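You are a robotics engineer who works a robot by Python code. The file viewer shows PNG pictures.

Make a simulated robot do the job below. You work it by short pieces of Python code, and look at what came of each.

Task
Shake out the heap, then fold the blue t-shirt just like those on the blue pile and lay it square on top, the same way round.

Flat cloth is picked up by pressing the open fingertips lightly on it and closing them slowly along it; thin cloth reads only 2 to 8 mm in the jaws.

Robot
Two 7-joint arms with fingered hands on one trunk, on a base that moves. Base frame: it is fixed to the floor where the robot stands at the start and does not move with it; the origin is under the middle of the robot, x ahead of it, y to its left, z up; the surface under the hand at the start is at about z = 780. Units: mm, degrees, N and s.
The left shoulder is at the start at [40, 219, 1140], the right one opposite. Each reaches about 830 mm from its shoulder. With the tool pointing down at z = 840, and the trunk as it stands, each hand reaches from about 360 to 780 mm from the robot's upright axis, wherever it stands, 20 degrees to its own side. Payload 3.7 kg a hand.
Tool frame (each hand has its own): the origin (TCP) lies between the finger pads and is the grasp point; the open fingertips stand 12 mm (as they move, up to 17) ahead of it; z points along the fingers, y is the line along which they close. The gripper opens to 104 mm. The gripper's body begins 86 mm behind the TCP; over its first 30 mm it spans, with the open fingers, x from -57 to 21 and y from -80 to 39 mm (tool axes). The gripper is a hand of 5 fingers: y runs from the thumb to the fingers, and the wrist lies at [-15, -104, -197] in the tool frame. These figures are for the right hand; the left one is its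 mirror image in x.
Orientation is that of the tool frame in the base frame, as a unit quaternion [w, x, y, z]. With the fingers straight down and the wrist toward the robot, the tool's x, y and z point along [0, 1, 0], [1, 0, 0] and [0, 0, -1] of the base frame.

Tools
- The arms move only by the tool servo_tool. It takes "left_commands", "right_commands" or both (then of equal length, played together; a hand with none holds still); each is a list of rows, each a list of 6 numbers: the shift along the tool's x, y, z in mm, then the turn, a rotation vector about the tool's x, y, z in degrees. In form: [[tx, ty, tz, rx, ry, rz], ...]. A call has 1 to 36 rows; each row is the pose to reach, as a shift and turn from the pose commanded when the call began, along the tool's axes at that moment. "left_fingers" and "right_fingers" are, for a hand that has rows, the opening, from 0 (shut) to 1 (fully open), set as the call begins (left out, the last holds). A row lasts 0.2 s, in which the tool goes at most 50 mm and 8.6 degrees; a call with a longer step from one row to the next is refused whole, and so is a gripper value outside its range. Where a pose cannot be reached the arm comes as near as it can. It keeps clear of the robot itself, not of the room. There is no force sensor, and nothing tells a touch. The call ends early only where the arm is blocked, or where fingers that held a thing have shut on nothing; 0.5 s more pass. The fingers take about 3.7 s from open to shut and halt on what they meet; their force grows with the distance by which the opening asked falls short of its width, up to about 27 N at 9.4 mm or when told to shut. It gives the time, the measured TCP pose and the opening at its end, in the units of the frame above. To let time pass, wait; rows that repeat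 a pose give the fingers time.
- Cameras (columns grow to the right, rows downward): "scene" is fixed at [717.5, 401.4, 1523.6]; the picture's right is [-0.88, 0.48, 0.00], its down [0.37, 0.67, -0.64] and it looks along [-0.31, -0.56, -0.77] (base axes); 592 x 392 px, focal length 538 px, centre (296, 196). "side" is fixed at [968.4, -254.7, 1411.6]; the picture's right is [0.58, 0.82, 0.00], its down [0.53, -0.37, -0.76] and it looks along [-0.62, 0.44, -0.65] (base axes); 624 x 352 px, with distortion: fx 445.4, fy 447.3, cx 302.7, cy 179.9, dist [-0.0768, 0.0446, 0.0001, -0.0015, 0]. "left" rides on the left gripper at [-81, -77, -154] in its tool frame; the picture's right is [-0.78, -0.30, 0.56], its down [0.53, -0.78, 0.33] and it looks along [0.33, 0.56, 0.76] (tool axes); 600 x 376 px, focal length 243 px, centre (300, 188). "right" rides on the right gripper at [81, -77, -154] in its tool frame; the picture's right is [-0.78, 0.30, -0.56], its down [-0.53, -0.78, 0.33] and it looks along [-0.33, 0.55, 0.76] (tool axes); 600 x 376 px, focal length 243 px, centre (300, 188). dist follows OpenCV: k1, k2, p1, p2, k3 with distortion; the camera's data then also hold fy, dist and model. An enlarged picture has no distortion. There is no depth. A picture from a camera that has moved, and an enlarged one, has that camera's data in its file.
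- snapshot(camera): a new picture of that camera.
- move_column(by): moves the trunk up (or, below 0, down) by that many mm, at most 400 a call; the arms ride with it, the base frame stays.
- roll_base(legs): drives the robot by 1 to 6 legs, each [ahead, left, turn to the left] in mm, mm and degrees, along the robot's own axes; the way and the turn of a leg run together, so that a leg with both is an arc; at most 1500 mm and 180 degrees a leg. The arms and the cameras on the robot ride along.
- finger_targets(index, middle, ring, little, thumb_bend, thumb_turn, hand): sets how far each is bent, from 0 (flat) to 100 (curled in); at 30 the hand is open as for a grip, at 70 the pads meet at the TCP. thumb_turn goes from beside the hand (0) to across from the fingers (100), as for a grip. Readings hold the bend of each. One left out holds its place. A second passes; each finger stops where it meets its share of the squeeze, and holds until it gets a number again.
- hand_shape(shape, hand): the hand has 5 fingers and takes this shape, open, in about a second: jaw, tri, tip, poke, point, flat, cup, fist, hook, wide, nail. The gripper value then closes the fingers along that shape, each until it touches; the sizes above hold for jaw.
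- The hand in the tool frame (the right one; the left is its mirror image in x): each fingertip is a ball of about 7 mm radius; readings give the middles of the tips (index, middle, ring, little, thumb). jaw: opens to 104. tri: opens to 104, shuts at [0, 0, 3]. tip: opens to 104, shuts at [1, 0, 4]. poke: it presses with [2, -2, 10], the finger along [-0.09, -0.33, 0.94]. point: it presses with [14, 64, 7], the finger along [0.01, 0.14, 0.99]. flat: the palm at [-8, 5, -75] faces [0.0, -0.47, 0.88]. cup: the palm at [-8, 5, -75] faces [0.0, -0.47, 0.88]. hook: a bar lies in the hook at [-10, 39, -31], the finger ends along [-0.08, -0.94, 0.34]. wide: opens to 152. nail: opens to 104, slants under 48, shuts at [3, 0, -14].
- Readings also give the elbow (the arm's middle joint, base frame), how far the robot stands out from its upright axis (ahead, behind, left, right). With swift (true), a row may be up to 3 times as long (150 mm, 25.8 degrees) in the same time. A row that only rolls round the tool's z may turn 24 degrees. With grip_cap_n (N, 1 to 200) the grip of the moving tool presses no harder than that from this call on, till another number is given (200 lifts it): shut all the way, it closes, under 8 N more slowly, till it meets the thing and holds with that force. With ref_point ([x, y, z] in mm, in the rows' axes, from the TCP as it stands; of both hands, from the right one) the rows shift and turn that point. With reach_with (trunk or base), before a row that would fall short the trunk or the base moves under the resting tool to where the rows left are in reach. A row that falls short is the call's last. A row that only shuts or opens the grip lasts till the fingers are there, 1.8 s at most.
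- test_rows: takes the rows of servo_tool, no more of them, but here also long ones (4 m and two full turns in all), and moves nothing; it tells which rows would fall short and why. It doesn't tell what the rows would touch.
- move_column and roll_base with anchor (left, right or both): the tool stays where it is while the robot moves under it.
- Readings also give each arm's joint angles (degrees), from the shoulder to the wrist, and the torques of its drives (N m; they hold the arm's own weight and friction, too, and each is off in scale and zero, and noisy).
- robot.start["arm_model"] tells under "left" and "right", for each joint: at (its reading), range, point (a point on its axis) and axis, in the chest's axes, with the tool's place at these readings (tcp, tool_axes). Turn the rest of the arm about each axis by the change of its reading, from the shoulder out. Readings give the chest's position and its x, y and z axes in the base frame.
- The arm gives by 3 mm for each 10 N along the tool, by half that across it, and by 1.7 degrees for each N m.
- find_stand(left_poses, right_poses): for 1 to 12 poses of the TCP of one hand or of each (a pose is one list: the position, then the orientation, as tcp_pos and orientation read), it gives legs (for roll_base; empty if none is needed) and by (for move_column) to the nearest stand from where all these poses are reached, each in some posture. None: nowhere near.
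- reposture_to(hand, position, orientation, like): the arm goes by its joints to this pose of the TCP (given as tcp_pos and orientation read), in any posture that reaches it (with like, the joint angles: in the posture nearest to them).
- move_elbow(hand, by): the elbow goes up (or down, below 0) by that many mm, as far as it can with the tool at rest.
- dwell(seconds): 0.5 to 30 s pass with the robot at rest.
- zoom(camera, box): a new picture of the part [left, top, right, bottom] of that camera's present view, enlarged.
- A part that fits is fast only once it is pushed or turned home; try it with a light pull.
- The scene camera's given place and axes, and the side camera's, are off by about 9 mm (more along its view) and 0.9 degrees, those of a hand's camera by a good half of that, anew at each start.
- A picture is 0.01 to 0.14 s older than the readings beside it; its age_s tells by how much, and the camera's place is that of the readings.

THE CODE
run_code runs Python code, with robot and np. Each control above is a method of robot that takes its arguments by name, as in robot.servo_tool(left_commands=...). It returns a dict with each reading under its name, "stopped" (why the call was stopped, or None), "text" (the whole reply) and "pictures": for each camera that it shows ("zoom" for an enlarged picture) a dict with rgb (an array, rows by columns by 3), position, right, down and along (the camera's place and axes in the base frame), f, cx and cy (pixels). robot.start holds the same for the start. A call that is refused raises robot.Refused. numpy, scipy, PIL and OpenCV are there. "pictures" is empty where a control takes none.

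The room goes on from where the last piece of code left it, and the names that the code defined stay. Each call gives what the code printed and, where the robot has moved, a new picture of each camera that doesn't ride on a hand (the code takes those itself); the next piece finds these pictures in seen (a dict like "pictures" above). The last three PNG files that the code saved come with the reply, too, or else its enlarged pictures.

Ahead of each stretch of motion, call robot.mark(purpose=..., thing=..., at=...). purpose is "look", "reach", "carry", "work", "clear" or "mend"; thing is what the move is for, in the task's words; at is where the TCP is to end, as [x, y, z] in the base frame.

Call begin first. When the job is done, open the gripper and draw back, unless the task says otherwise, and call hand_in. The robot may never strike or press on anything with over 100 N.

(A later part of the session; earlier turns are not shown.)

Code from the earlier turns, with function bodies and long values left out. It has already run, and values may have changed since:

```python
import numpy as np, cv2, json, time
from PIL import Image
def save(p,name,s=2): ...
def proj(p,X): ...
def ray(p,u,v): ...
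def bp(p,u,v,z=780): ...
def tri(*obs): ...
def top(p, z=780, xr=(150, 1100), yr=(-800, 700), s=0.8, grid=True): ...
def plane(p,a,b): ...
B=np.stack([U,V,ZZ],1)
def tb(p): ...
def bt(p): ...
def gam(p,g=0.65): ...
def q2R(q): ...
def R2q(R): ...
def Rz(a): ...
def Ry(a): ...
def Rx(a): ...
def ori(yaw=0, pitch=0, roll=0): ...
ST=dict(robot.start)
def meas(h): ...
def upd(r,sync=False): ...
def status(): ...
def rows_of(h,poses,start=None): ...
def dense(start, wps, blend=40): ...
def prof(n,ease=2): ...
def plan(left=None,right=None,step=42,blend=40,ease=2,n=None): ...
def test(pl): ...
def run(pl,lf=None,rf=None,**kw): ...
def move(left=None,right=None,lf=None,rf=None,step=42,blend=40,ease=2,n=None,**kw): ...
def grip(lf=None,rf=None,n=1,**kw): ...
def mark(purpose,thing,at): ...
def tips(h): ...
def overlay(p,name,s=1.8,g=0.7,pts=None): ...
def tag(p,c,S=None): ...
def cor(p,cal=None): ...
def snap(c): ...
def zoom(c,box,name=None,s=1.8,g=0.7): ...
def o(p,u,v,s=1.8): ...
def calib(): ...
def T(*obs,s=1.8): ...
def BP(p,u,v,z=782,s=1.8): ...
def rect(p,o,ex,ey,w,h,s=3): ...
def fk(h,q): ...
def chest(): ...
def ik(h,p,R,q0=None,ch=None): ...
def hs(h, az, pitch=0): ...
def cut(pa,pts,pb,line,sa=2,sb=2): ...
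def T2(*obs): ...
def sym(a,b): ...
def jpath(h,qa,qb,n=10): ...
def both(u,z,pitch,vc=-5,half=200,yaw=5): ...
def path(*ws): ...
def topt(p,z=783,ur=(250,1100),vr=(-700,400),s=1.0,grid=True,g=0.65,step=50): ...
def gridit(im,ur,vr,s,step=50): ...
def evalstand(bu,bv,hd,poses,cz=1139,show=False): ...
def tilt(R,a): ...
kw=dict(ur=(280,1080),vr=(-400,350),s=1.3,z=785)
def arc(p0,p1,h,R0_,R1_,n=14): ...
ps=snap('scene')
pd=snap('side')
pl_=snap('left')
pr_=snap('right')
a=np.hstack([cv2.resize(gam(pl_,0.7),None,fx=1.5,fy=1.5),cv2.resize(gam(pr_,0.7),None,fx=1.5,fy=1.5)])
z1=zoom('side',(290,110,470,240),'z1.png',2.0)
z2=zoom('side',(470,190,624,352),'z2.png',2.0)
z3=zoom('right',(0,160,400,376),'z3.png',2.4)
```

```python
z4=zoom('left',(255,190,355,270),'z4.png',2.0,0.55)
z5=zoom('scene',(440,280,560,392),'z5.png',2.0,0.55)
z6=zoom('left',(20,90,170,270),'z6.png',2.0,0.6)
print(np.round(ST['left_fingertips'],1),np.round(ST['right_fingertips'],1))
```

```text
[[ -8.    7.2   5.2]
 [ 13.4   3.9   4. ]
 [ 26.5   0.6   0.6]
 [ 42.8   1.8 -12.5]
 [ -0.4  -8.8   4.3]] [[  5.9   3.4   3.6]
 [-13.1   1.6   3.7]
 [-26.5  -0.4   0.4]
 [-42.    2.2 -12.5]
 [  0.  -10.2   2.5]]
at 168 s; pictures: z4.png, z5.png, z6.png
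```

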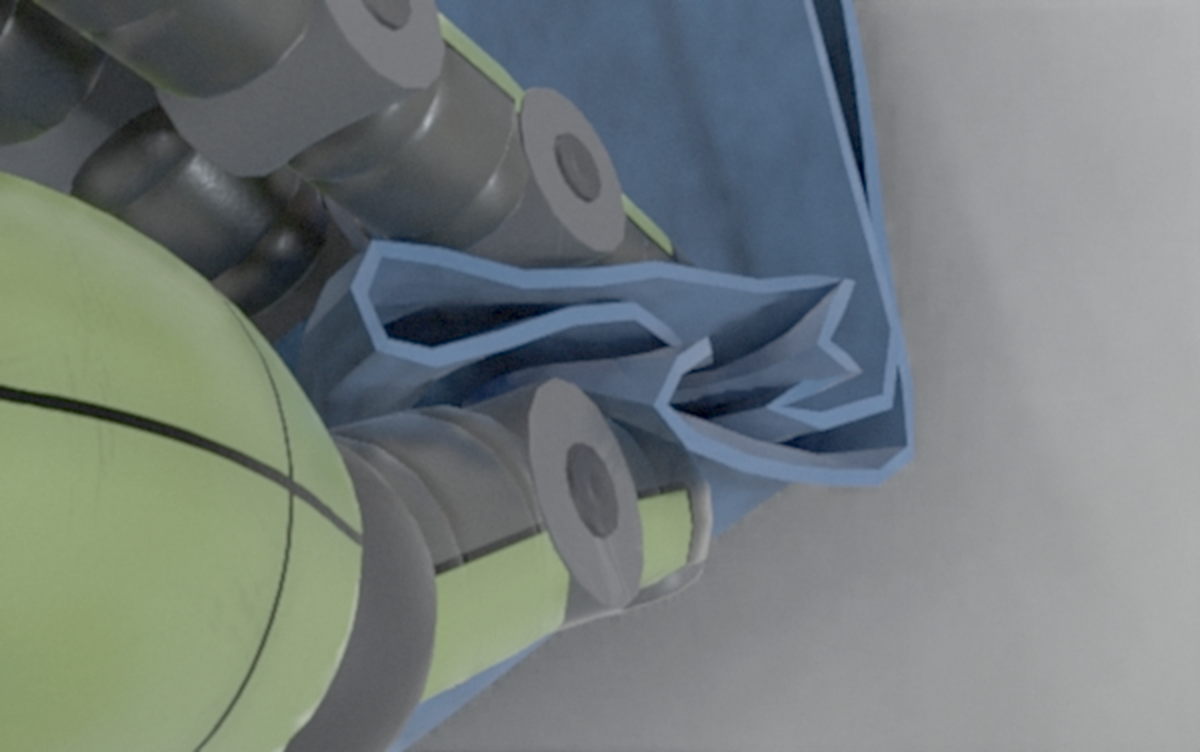

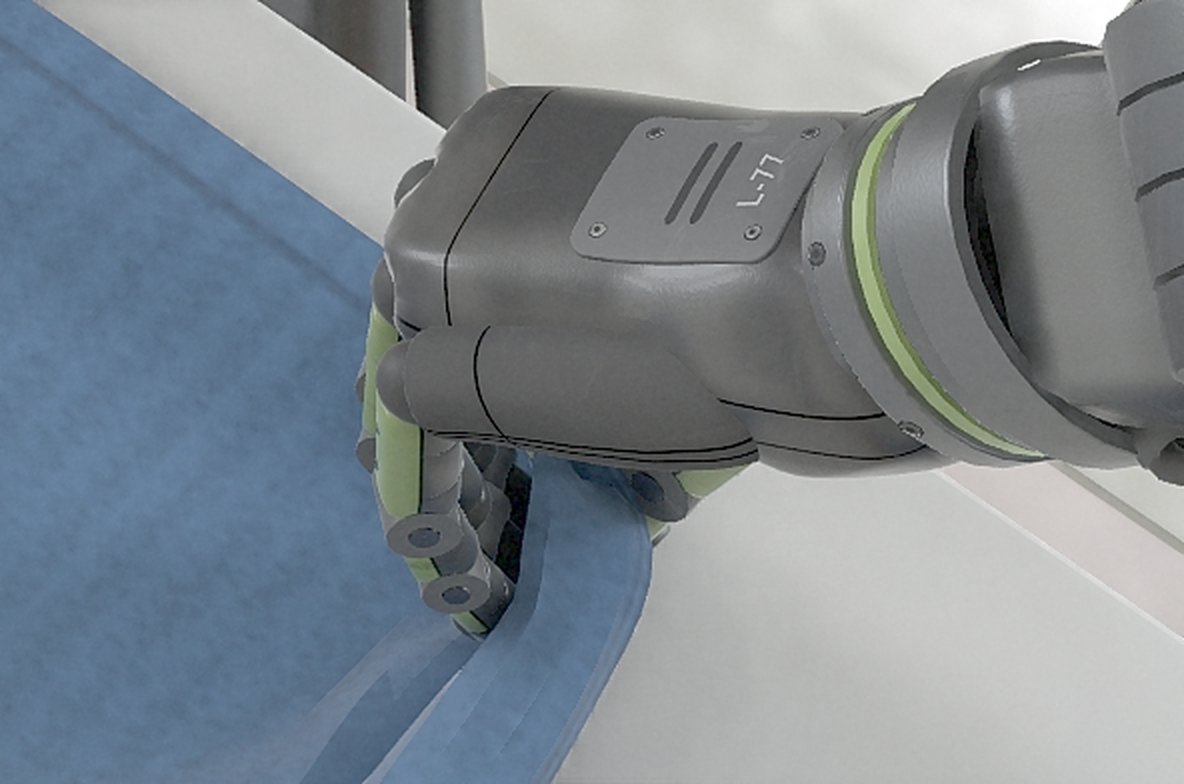

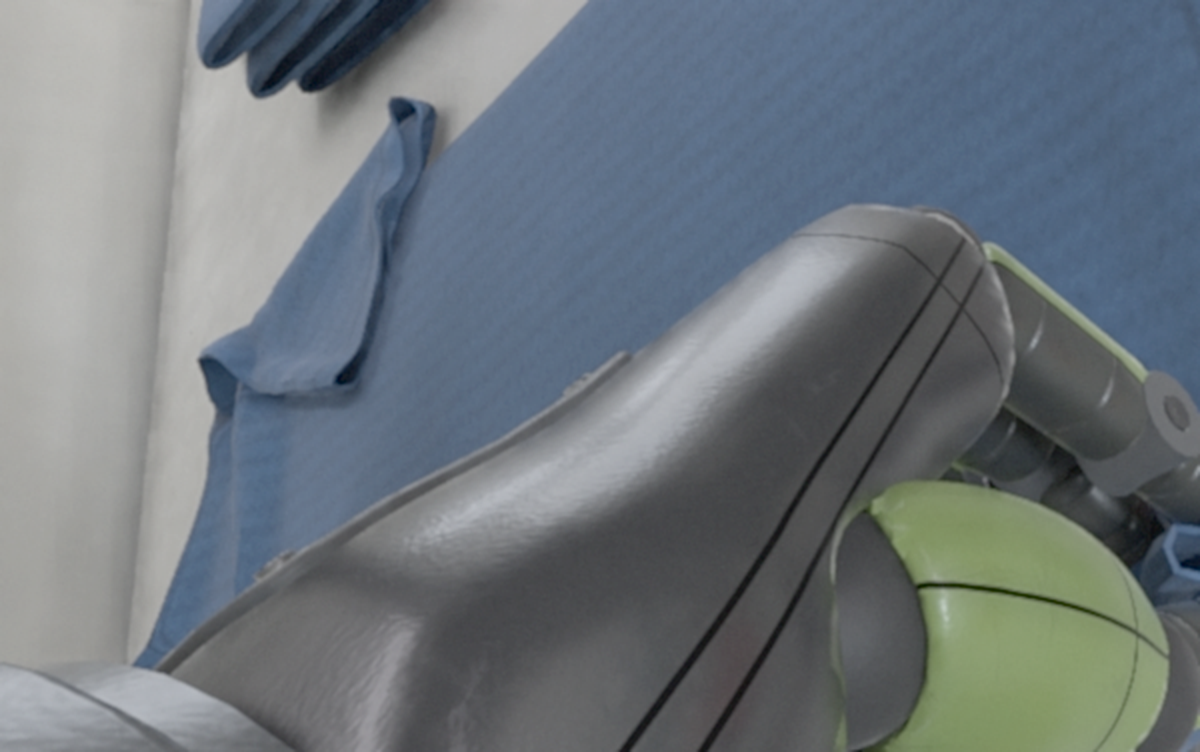

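```python
mark('mend','blue t-shirt hem corner',(373,146,801))
pl=plan(left=[(np.array([373,146,801.]),ori(-85,-8))],n=3)
r=test(pl); print(r['text'][:200])
r=run(pl)
r=grip(lf=0.16)
status(); print(np.round(ST['left_fingertips'],1))
z4=zoom('left',(235,170,375,290),'z4.png',2.0,0.55)
z5=zoom('scene',(440,280,560,392),'z5.png',2.0,0.55)
z1=zoom('side',(290,110,470,240),'z1.png',2.0)
```

```text
3 rows: every row is in reach
left fingertips at the last pose, as now bent (base frame): [[311.0, 242.0, 794.0], [328.0, 252.0, 796.0], [340.0, 261.0, 799.0], [356.0, 263.0, 812.0], [312.0, 258.0, 797.0]]
every row is in reach
left fingertips at the last pose, as now bent (base frame): [[311.0, 242.0, 794.0], [328.0, 252.0, 796.0], [340.0, 261.0, 799.0], [356.0, 263.0, 812.0], [312.0, 258.0, 797.0]]
left [374.4 147.4 800.2] cmd [373. 146. 801.] z [-0.01  0.14 -0.99] y [ 0.09 -0.99 -0.14] w 18.5 j [79.0, 24.0, -103.0, 114.0, 94.0, -57.0, -47.0] elb [ 168.  416. 1077.]
right [858.4 154.6 832.2] cmd [858. 155. 832.] z [ 0.24  0.35 -0.91] y [0.52 0.74 0.42] w 0.0 j [60.0, 64.0, -81.0, 89.0, -160.0, 20.0, -116.0] elb [ 668. -260. 1064.]
t 170.2 base [182. -52.] 47.0 chest [ 187.  -52. 1138.] stopped None
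[[ -6.2  13.9   2.7]
 [ 10.7  15.    3. ]
 [ 27.9  12.4  -0.2]
 [ 43.7  13.9 -12. ]
 [ -1.   -8.6   0.5]]
at 170 s; pictures: scene, side, z4.png, z5.png, z1.png
```

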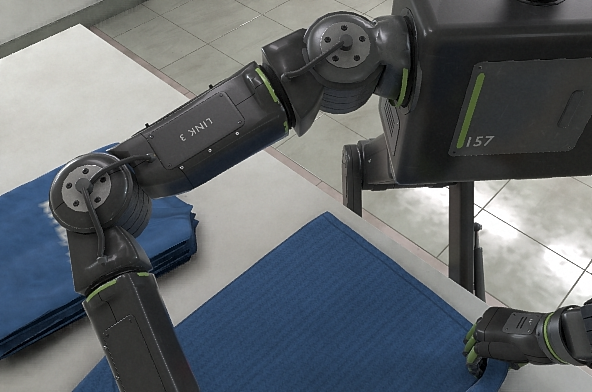

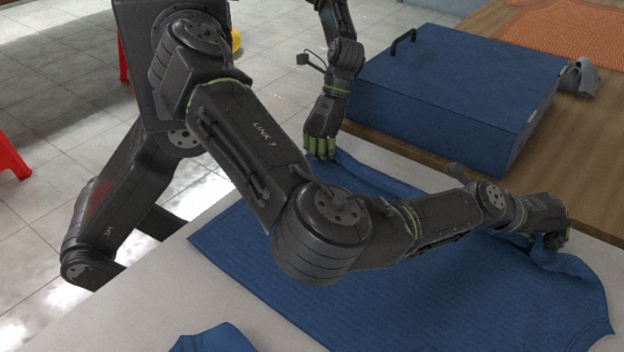

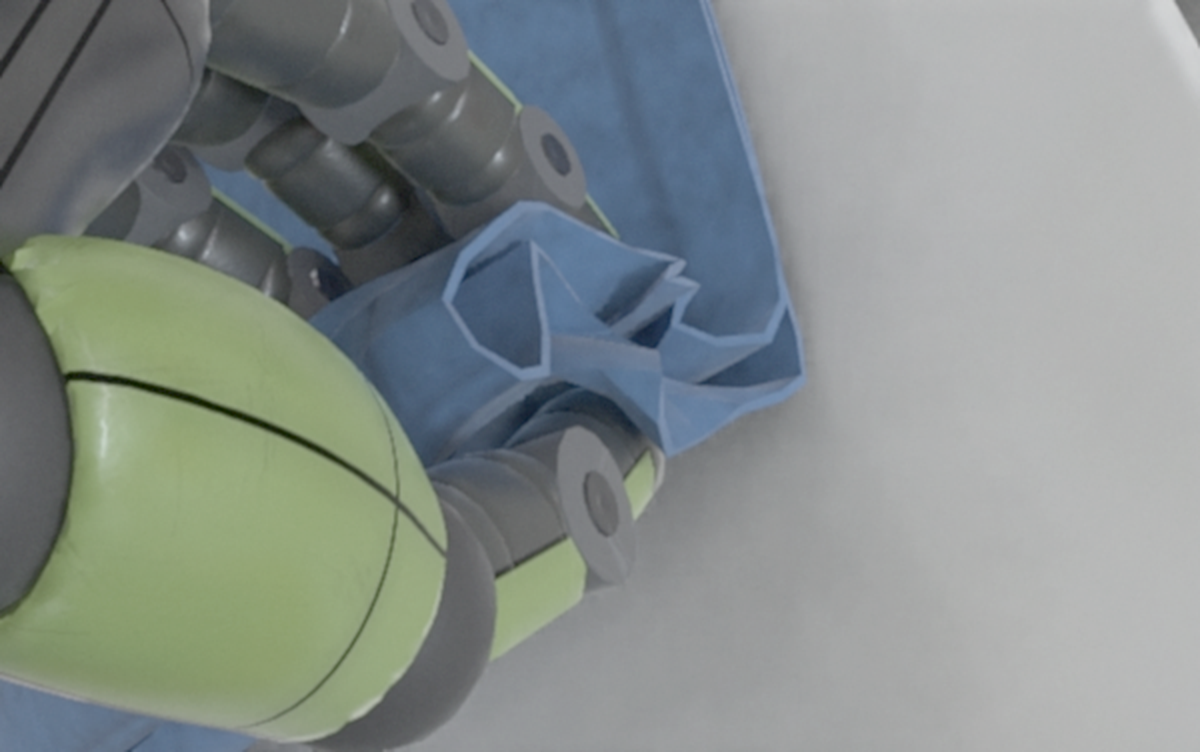

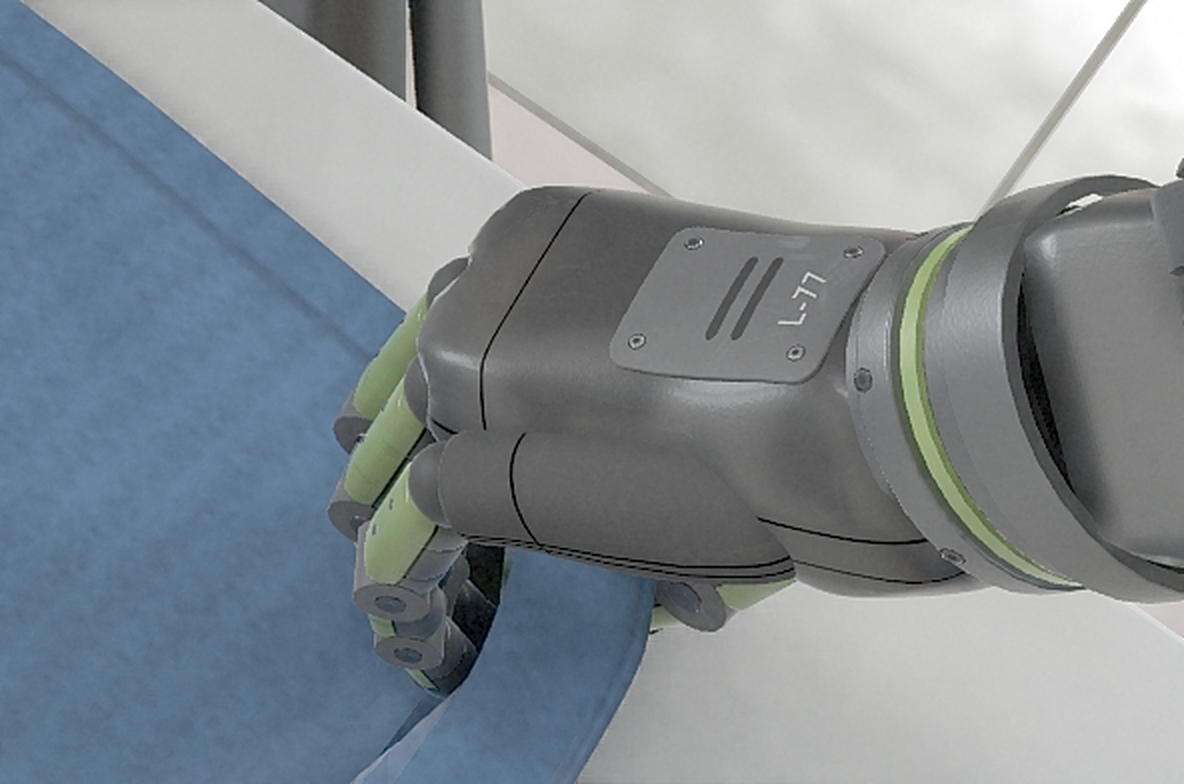

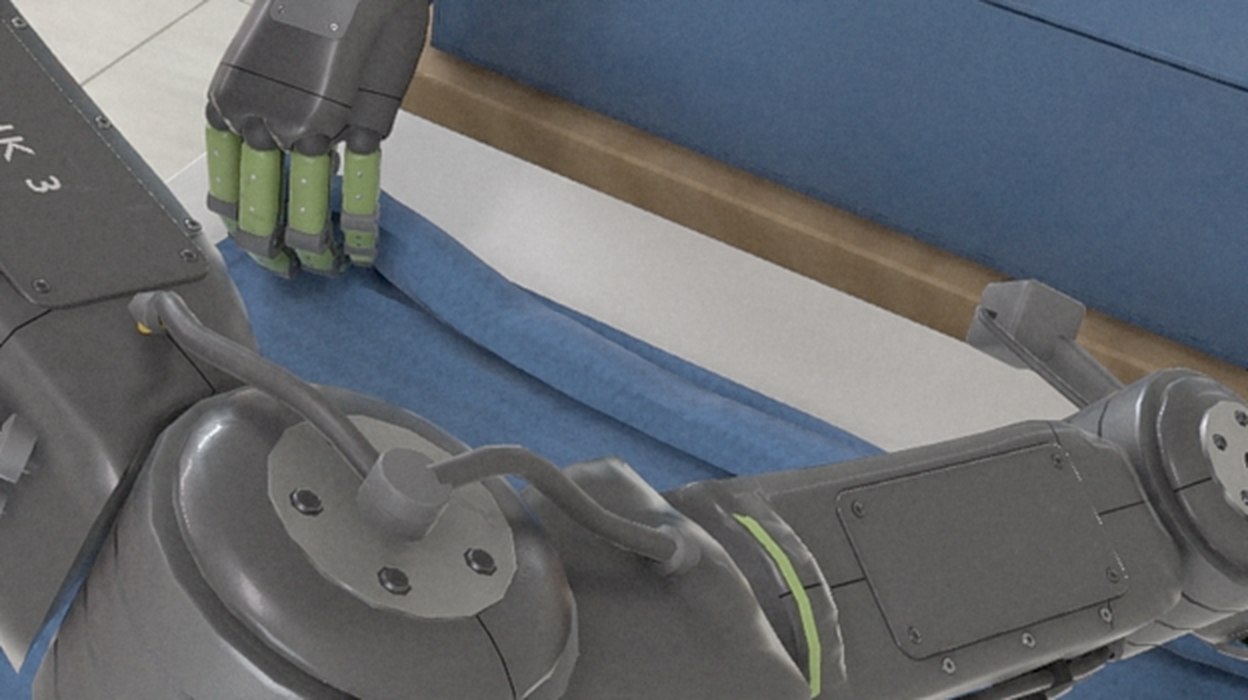

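```python
def onplane(p,u,v,P0,n,s=2.0):
    p=cor(p); a=bt(bp(p,u/s,v/s,700)); o=bt(np.array(p['position'])); d=a-o
    t=np.dot(np.array(P0)-o,n)/np.dot(d,n); return o+t*d
for uv in [(445,300),(490,235),(525,205),(530,375),(685,260),(800,380),(670,450),(320,315)]:
    print(uv,[onplane(z4,*uv,(0,vv,0),(0,1,0)).round().tolist() for vv in (135,145,155)])
print(bt(tips('left')).round() if True else '')
```

```text
(445, 300) [[379.0, 135.0, 814.0], [364.0, 145.0, 840.0], [348.0, 155.0, 865.0]]
(490, 235) [[365.0, 135.0, 825.0], [352.0, 145.0, 848.0], [339.0, 155.0, 871.0]]
(525, 205) [[359.0, 135.0, 827.0], [347.0, 145.0, 850.0], [335.0, 155.0, 873.0]]
(530, 375) [[394.0, 135.0, 773.0], [376.0, 145.0, 805.0], [358.0, 155.0, 838.0]]
(685, 260) [[360.0, 135.0, 787.0], [348.0, 145.0, 817.0], [336.0, 155.0, 847.0]]
(800, 380) [[385.0, 135.0, 695.0], [368.0, 145.0, 740.0], [352.0, 155.0, 786.0]]
(670, 450) [[418.0, 135.0, 687.0], [396.0, 145.0, 734.0], [374.0, 155.0, 782.0]]
(320, 315) [[387.0, 135.0, 828.0], [370.0, 145.0, 851.0], [353.0, 155.0, 874.0]]
Traceback (most recent call last):
  File "code93", line 6, in <module>
    print(bt(tips('left')).round() if True else '')
          ~~^^^^^^^^^^^^^^
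  File "code6", line 11, in bt
    def bt(p): return B.T@np.asarray(p,float)
                      ~~~^~~~~~~~~~~~~~~~~~~~
ValueError: matmul: Input operand 1 has a mismatch in its core dimension 0, with gufunc signature (n?,k),(k,m?)->(n?,m?) (size 5 is different from 3)
at 170 s; pictures: none, as the robot has not moved
```

```python
r=move(left=[(np.array([370,147,820.]),ori(-85,-8))],n=2)
status(); print(np.round(ST['left_fingertips'],1))
z4=zoom('left',(235,170,375,290),'z4.png',2.0,0.55)
z5=zoom('scene',(440,280,560,392),'z5.png',2.0,0.55)
z1=zoom('side',(290,110,470,240),'z1.png',2.0)
```

```text
left [371.3 148.4 818.9] cmd [370. 147. 820.] z [-0.01  0.14 -0.99] y [ 0.09 -0.99 -0.14] w 14.8 j [81.0, 25.0, -102.0, 116.0, 96.0, -58.0, -46.0] elb [ 166.  419. 1090.]
right [858.5 154.6 832.1] cmd [858. 155. 832.] z [ 0.24  0.35 -0.91] y [0.52 0.74 0.42] w 0.0 j [60.0, 64.0, -81.0, 89.0, -160.0, 20.0, -116.0] elb [ 668. -260. 1064.]
t 171.4 base [182. -52.] 47.0 chest [ 187.  -51. 1138.] stopped None
[[ -6.6  16.3   3.9]
 [ 11.   14.5   3.6]
 [ 28.    9.8  -0.1]
 [ 43.2  12.  -11.7]
 [ -0.6 -11.7   2.5]]
at 172 s; pictures: scene, side, z4.png, z5.png, z1.png
```

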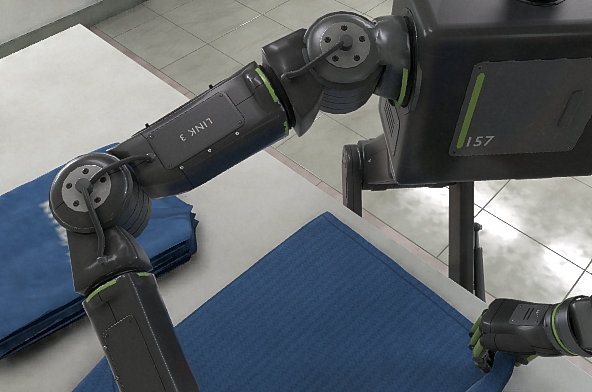

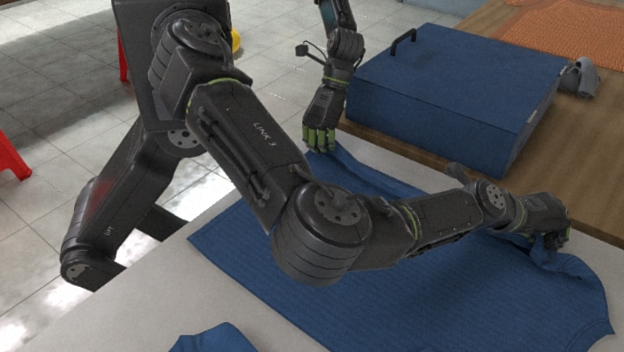

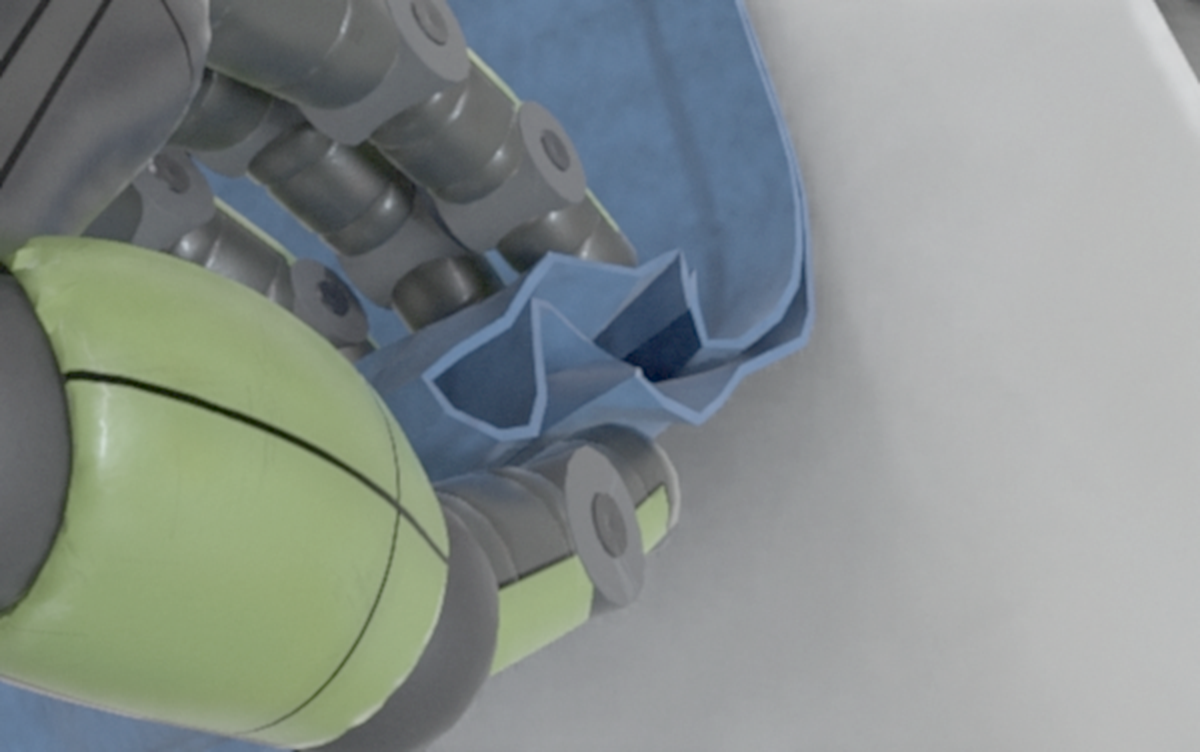

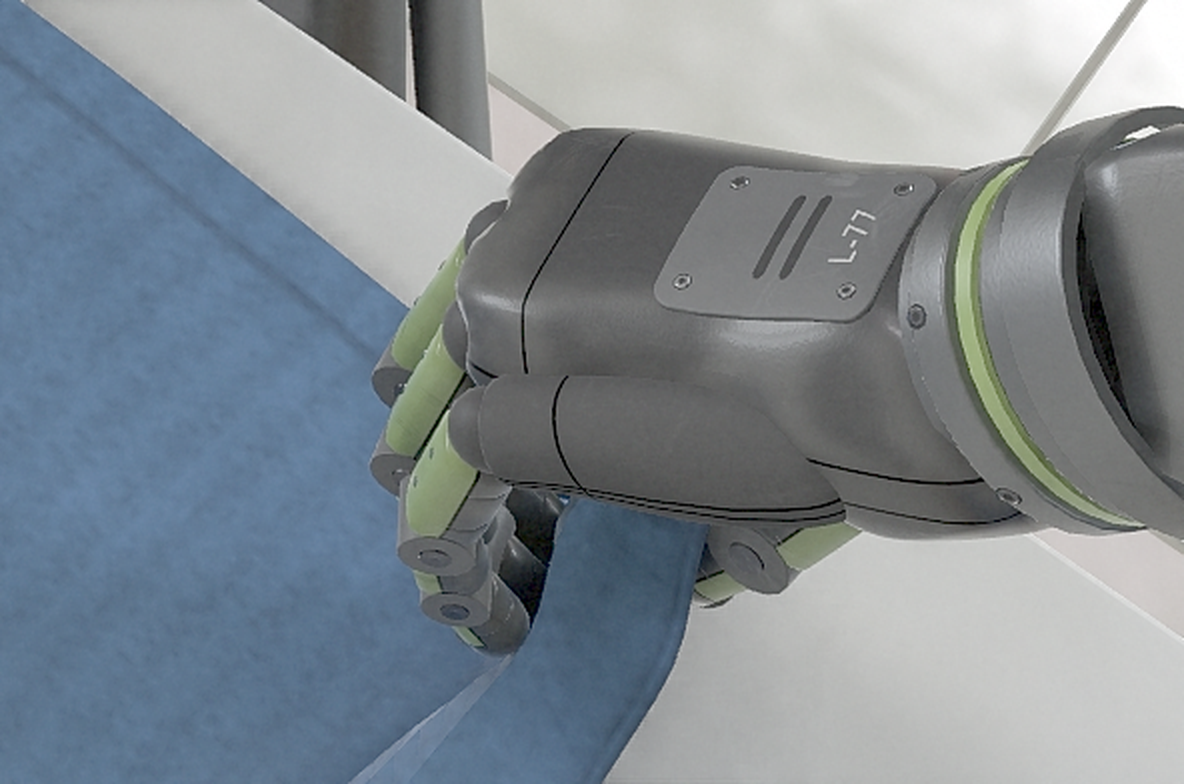

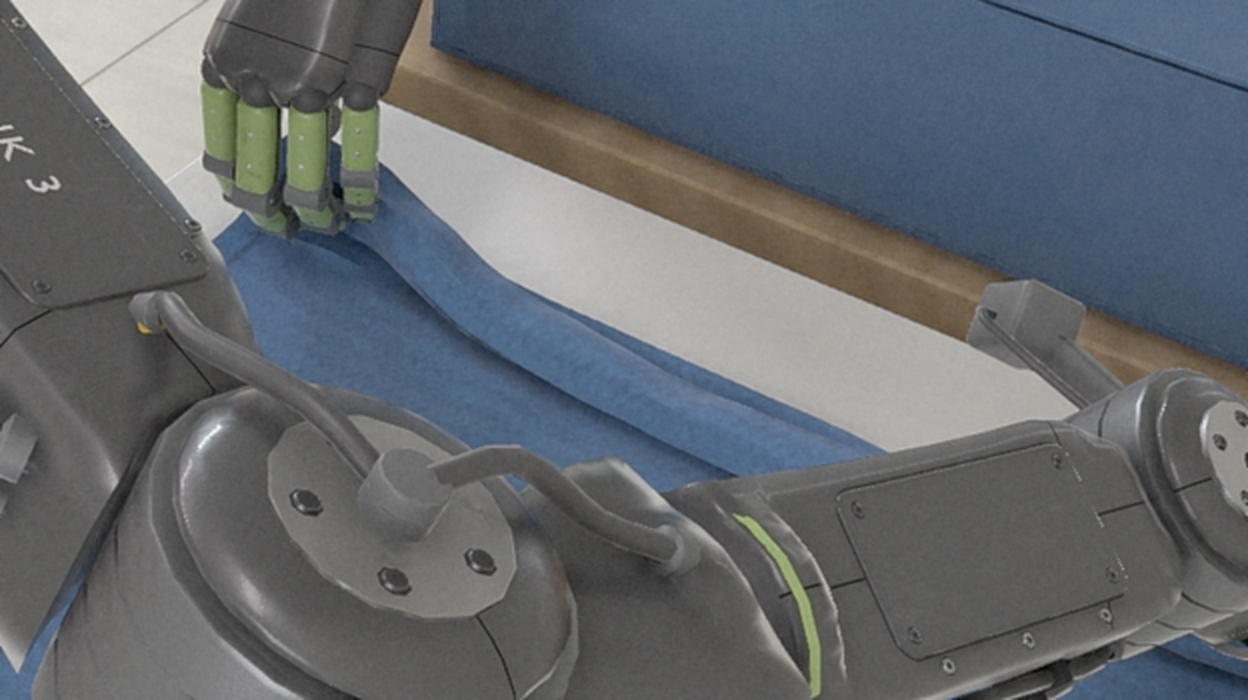

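```python
r=move(left=[(np.array([369,143,824.]),ori(-85,-8))],n=2,lf=0.25)
status(); print(np.round(ST['left_fingertips'],1))
z4=zoom('left',(235,170,375,290),'z4.png',2.0,0.55)
z5=zoom('scene',(440,280,560,392),'z5.png',2.0,0.55)
z1=zoom('side',(290,110,470,240),'z1.png',2.0)
```

```text
left [370.6 145.2 822.9] cmd [369. 143. 824.] z [-0.01  0.14 -0.99] y [ 0.09 -0.99 -0.14] w 23.5 j [82.0, 25.0, -102.0, 117.0, 96.0, -58.0, -45.0] elb [ 167.  418. 1092.]
right [858.4 154.6 832.1] cmd [858. 155. 832.] z [ 0.24  0.35 -0.91] y [0.52 0.74 0.42] w 0.0 j [60.0, 64.0, -81.0, 89.0, -160.0, 20.0, -116.0] elb [ 668. -260. 1064.]
t 172.5 base [182. -52.] 47.0 chest [ 187.  -52. 1138.] stopped None
[[ -6.2  20.2   4.1]
 [ 10.5  20.2   3.5]
 [ 28.2  19.9  -0.6]
 [ 43.6  21.6 -12.3]
 [ -0.6 -19.6   3.4]]
at 173 s; pictures: scene, side, z4.png, z5.png, z1.png
```

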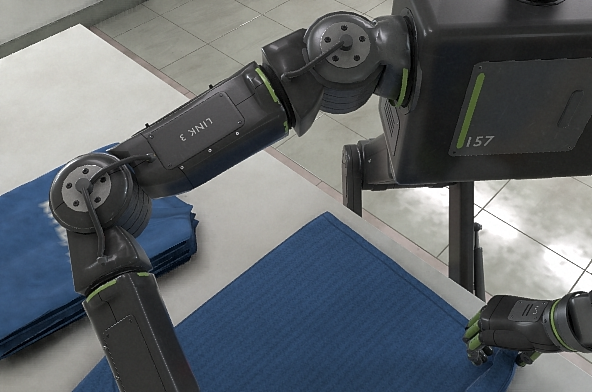

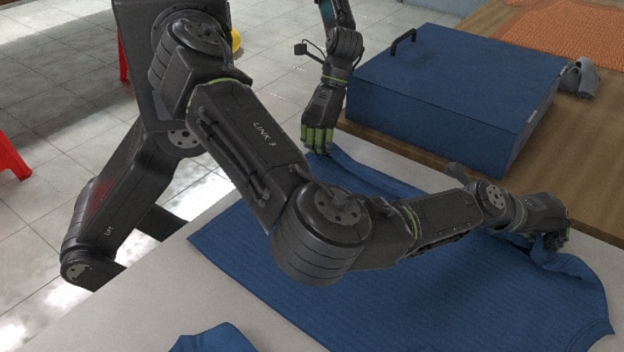

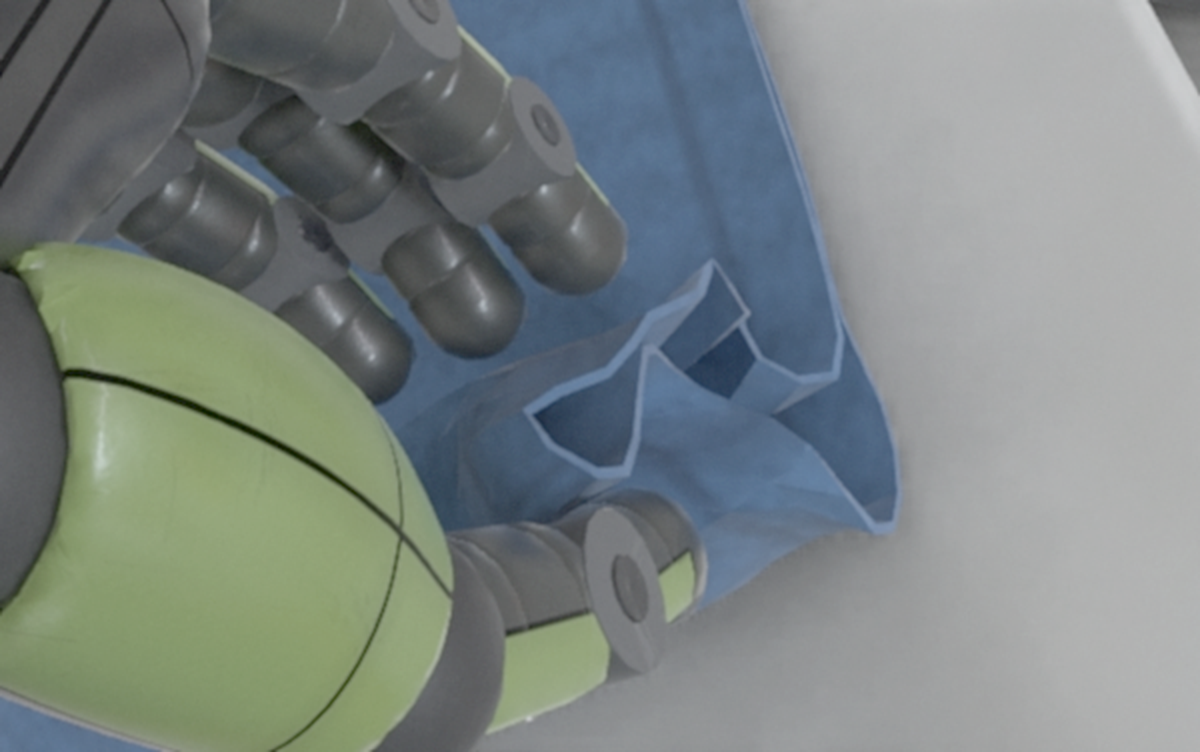

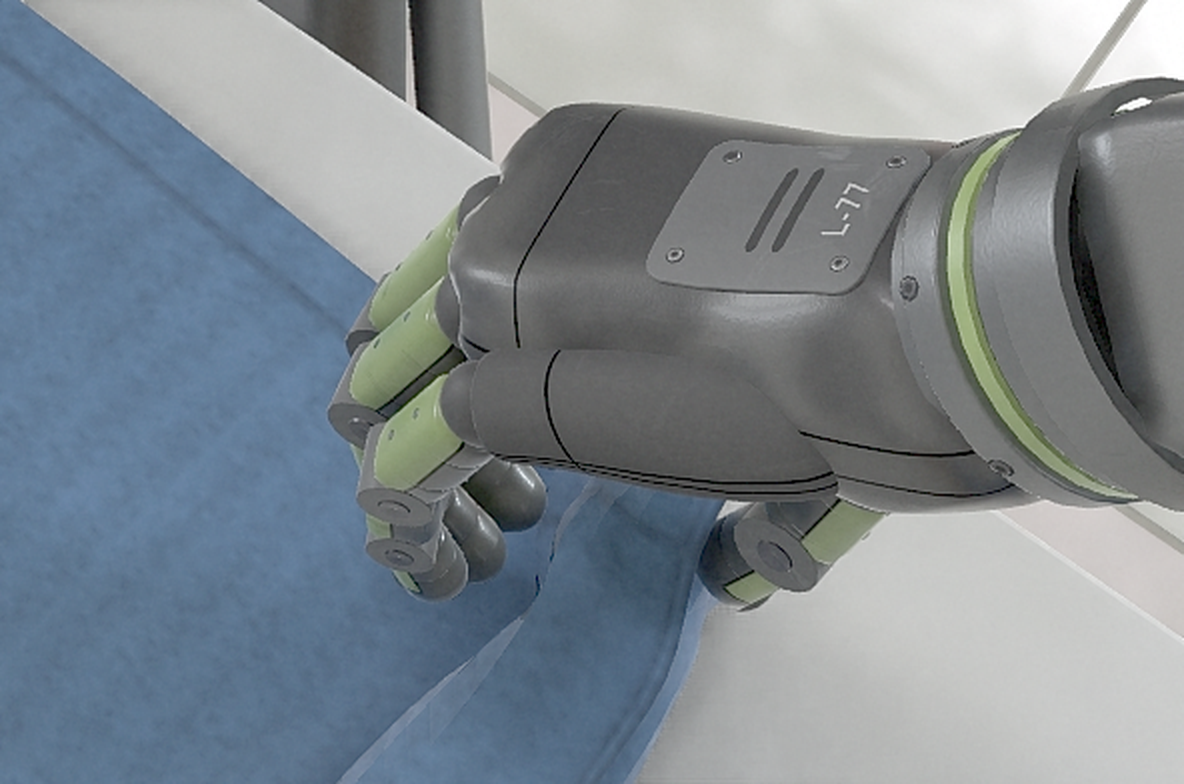

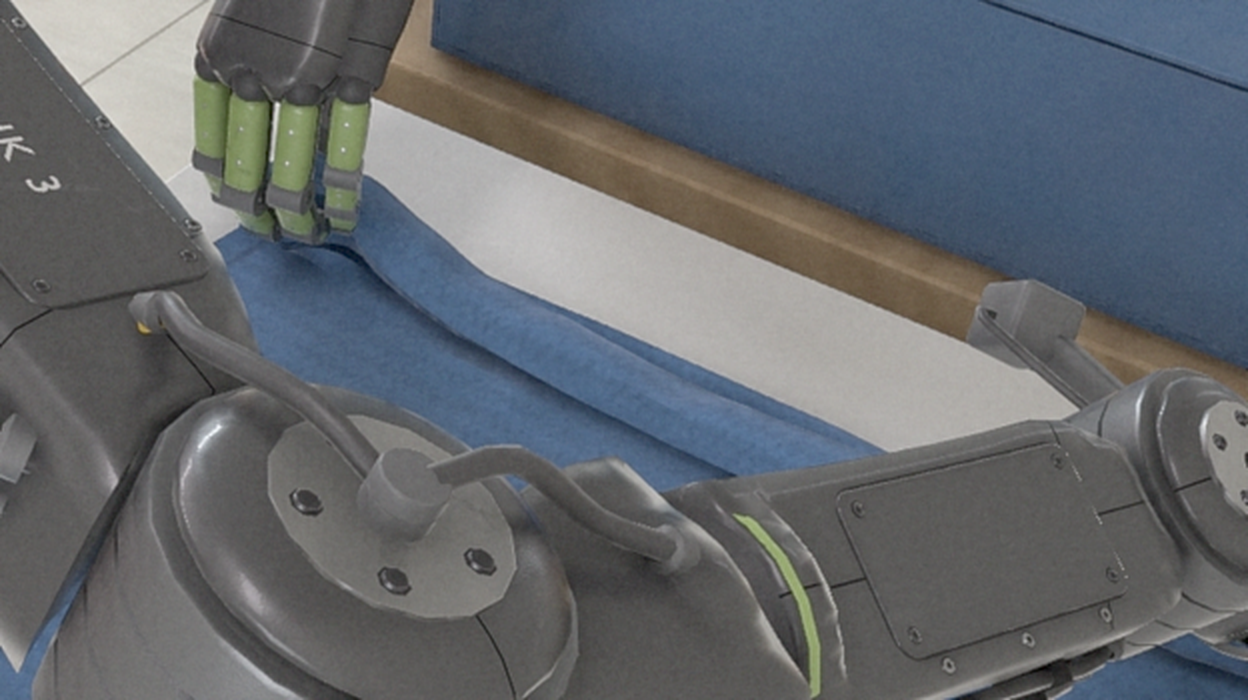

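```python
for uv in [(610,475),(530,410),(650,330),(715,262)]:
    print(uv,[onplane(z4,*uv,(0,vv,0),(0,1,0)).round().tolist() for vv in (140,145,150,155,160)])
print((tips('left')@B).round())
print([onplane(z5,*uv,(0,0,zz),(0,0,1)).round().tolist() for uv in [(715,520)] for zz in (815,825,835)])
```

```text
(610, 475) [[409.0, 140.0, 746.0], [397.0, 145.0, 770.0], [385.0, 150.0, 793.0], [373.0, 155.0, 816.0], [361.0, 160.0, 840.0]]
(530, 410) [[387.0, 140.0, 805.0], [377.0, 145.0, 823.0], [367.0, 150.0, 840.0], [357.0, 155.0, 858.0], [347.0, 160.0, 875.0]]
(650, 330) [[363.0, 140.0, 813.0], [355.0, 145.0, 830.0], [348.0, 150.0, 847.0], [340.0, 155.0, 863.0], [333.0, 160.0, 880.0]]
(715, 262) [[347.0, 140.0, 826.0], [341.0, 145.0, 841.0], [335.0, 150.0, 857.0], [329.0, 155.0, 872.0], [323.0, 160.0, 888.0]]
[[366. 125. 816.]
 [383. 127. 817.]
 [400. 128. 821.]
 [416. 126. 832.]
 [368. 165. 822.]]
[[355.0, 166.0, 815.0], [361.0, 166.0, 825.0], [368.0, 166.0, 835.0]]
at 173 s; pictures: none, as the robot has not moved
```

```python
mark('mend','blue t-shirt hem corner',(367,146,829))
r=move(left=[(np.array([367,146,829.]),ori(-85,-8))],n=1)
r=grip(lf=0)
status(); print(np.round(ST['left_fingertips'],1))
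z4=zoom('left',(235,170,375,290),'z4.png',2.0,0.55)
z5=zoom('scene',(440,280,560,392),'z5.png',2.0,0.55)
```

```text
left [368.4 147.3 828.3] cmd [367. 146. 829.] z [-0.01  0.14 -0.99] y [ 0.09 -0.99 -0.14] w 0.0 j [82.0, 25.0, -102.0, 118.0, 97.0, -58.0, -46.0] elb [ 164.  420. 1095.]
right [858.4 154.6 832.2] cmd [858. 155. 832.] z [ 0.24  0.35 -0.91] y [0.52 0.74 0.42] w 0.0 j [60.0, 64.0, -81.0, 89.0, -160.0, 20.0, -116.0] elb [ 668. -260. 1064.]
t 175.5 base [182. -52.] 47.0 chest [ 187.  -52. 1138.] stopped None
[[ -7.9   6.6   5.3]
 [ 11.    5.1   5.8]
 [ 28.1  -0.6   1.4]
 [ 42.6   2.5 -11.8]
 [ -1.8  -5.8   4.7]]
at 176 s; pictures: scene, side, z4.png, z5.png
```

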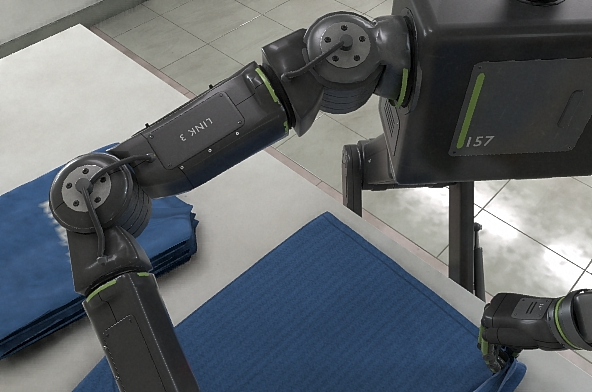

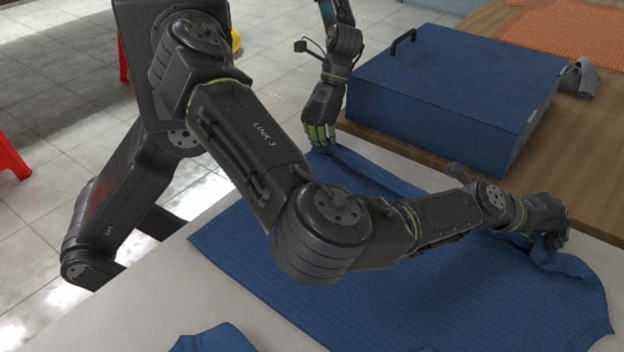

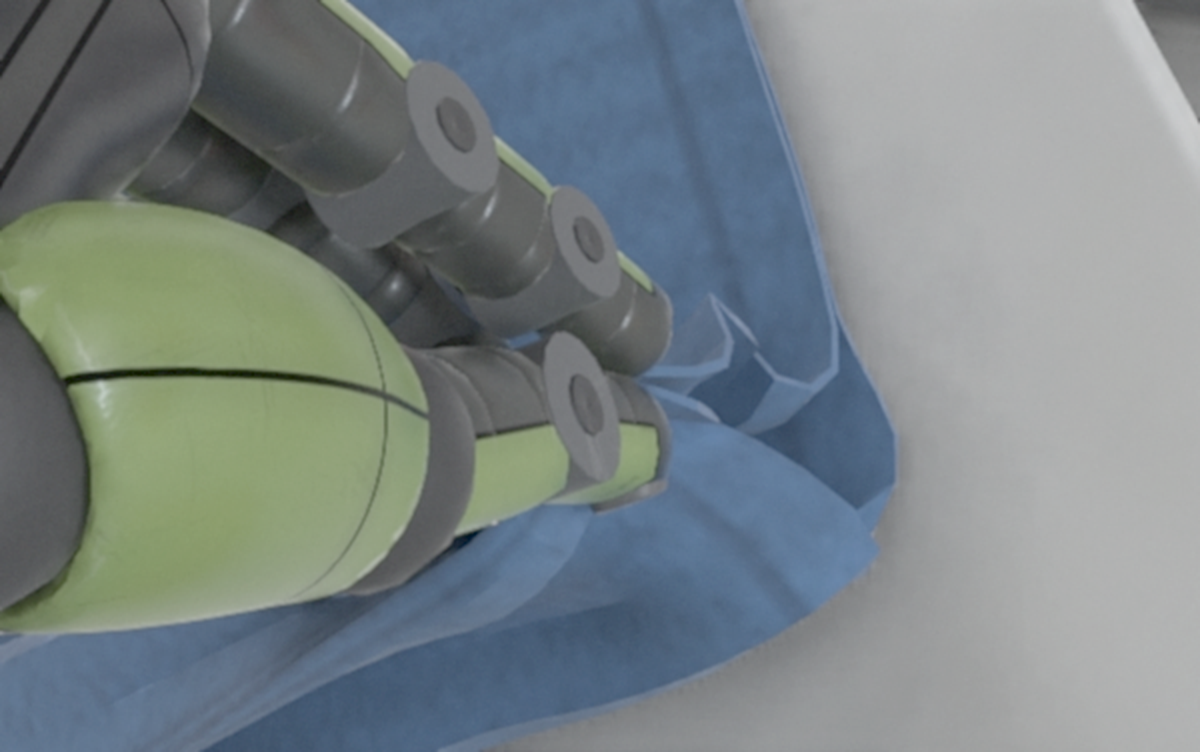

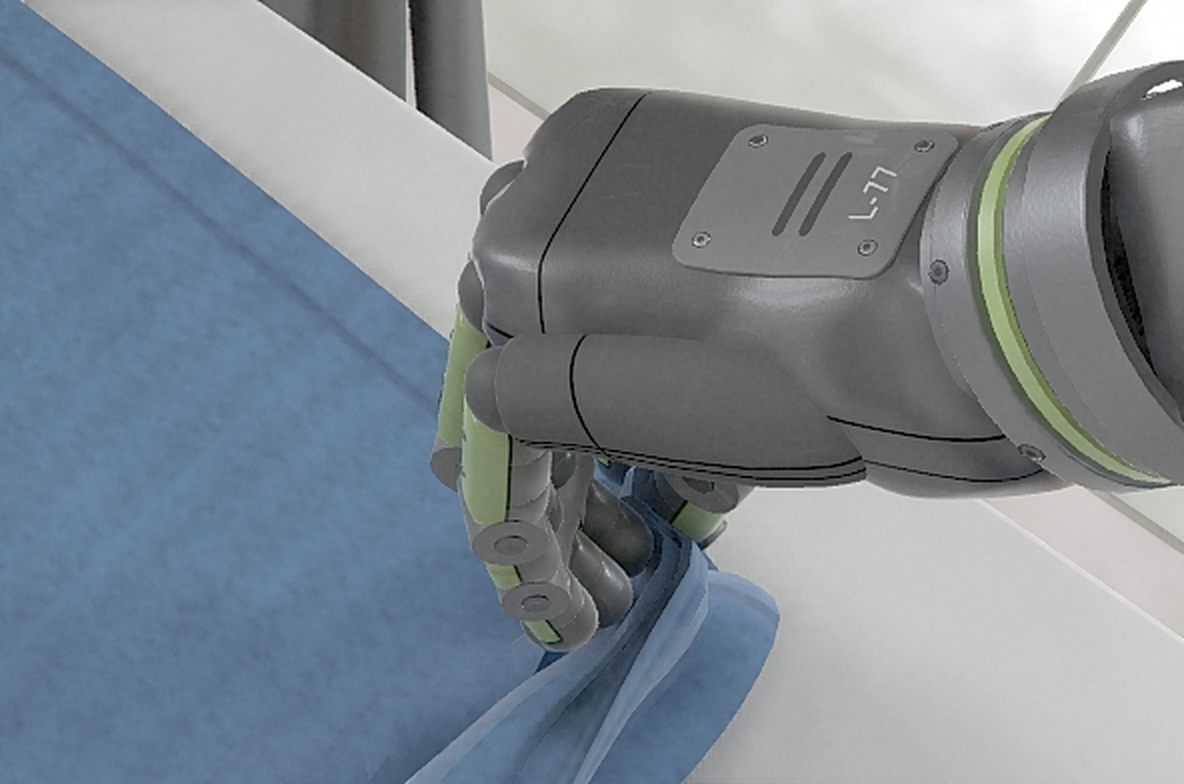

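```python
ps=snap('scene'); pd=snap('side')
a=topt(ps,**kw); b=topt(pd,**kw)
Image.fromarray(np.hstack([np.array(a),np.array(b)])).save('t.png')
```

```text
at 177 s; pictures: t.png
```

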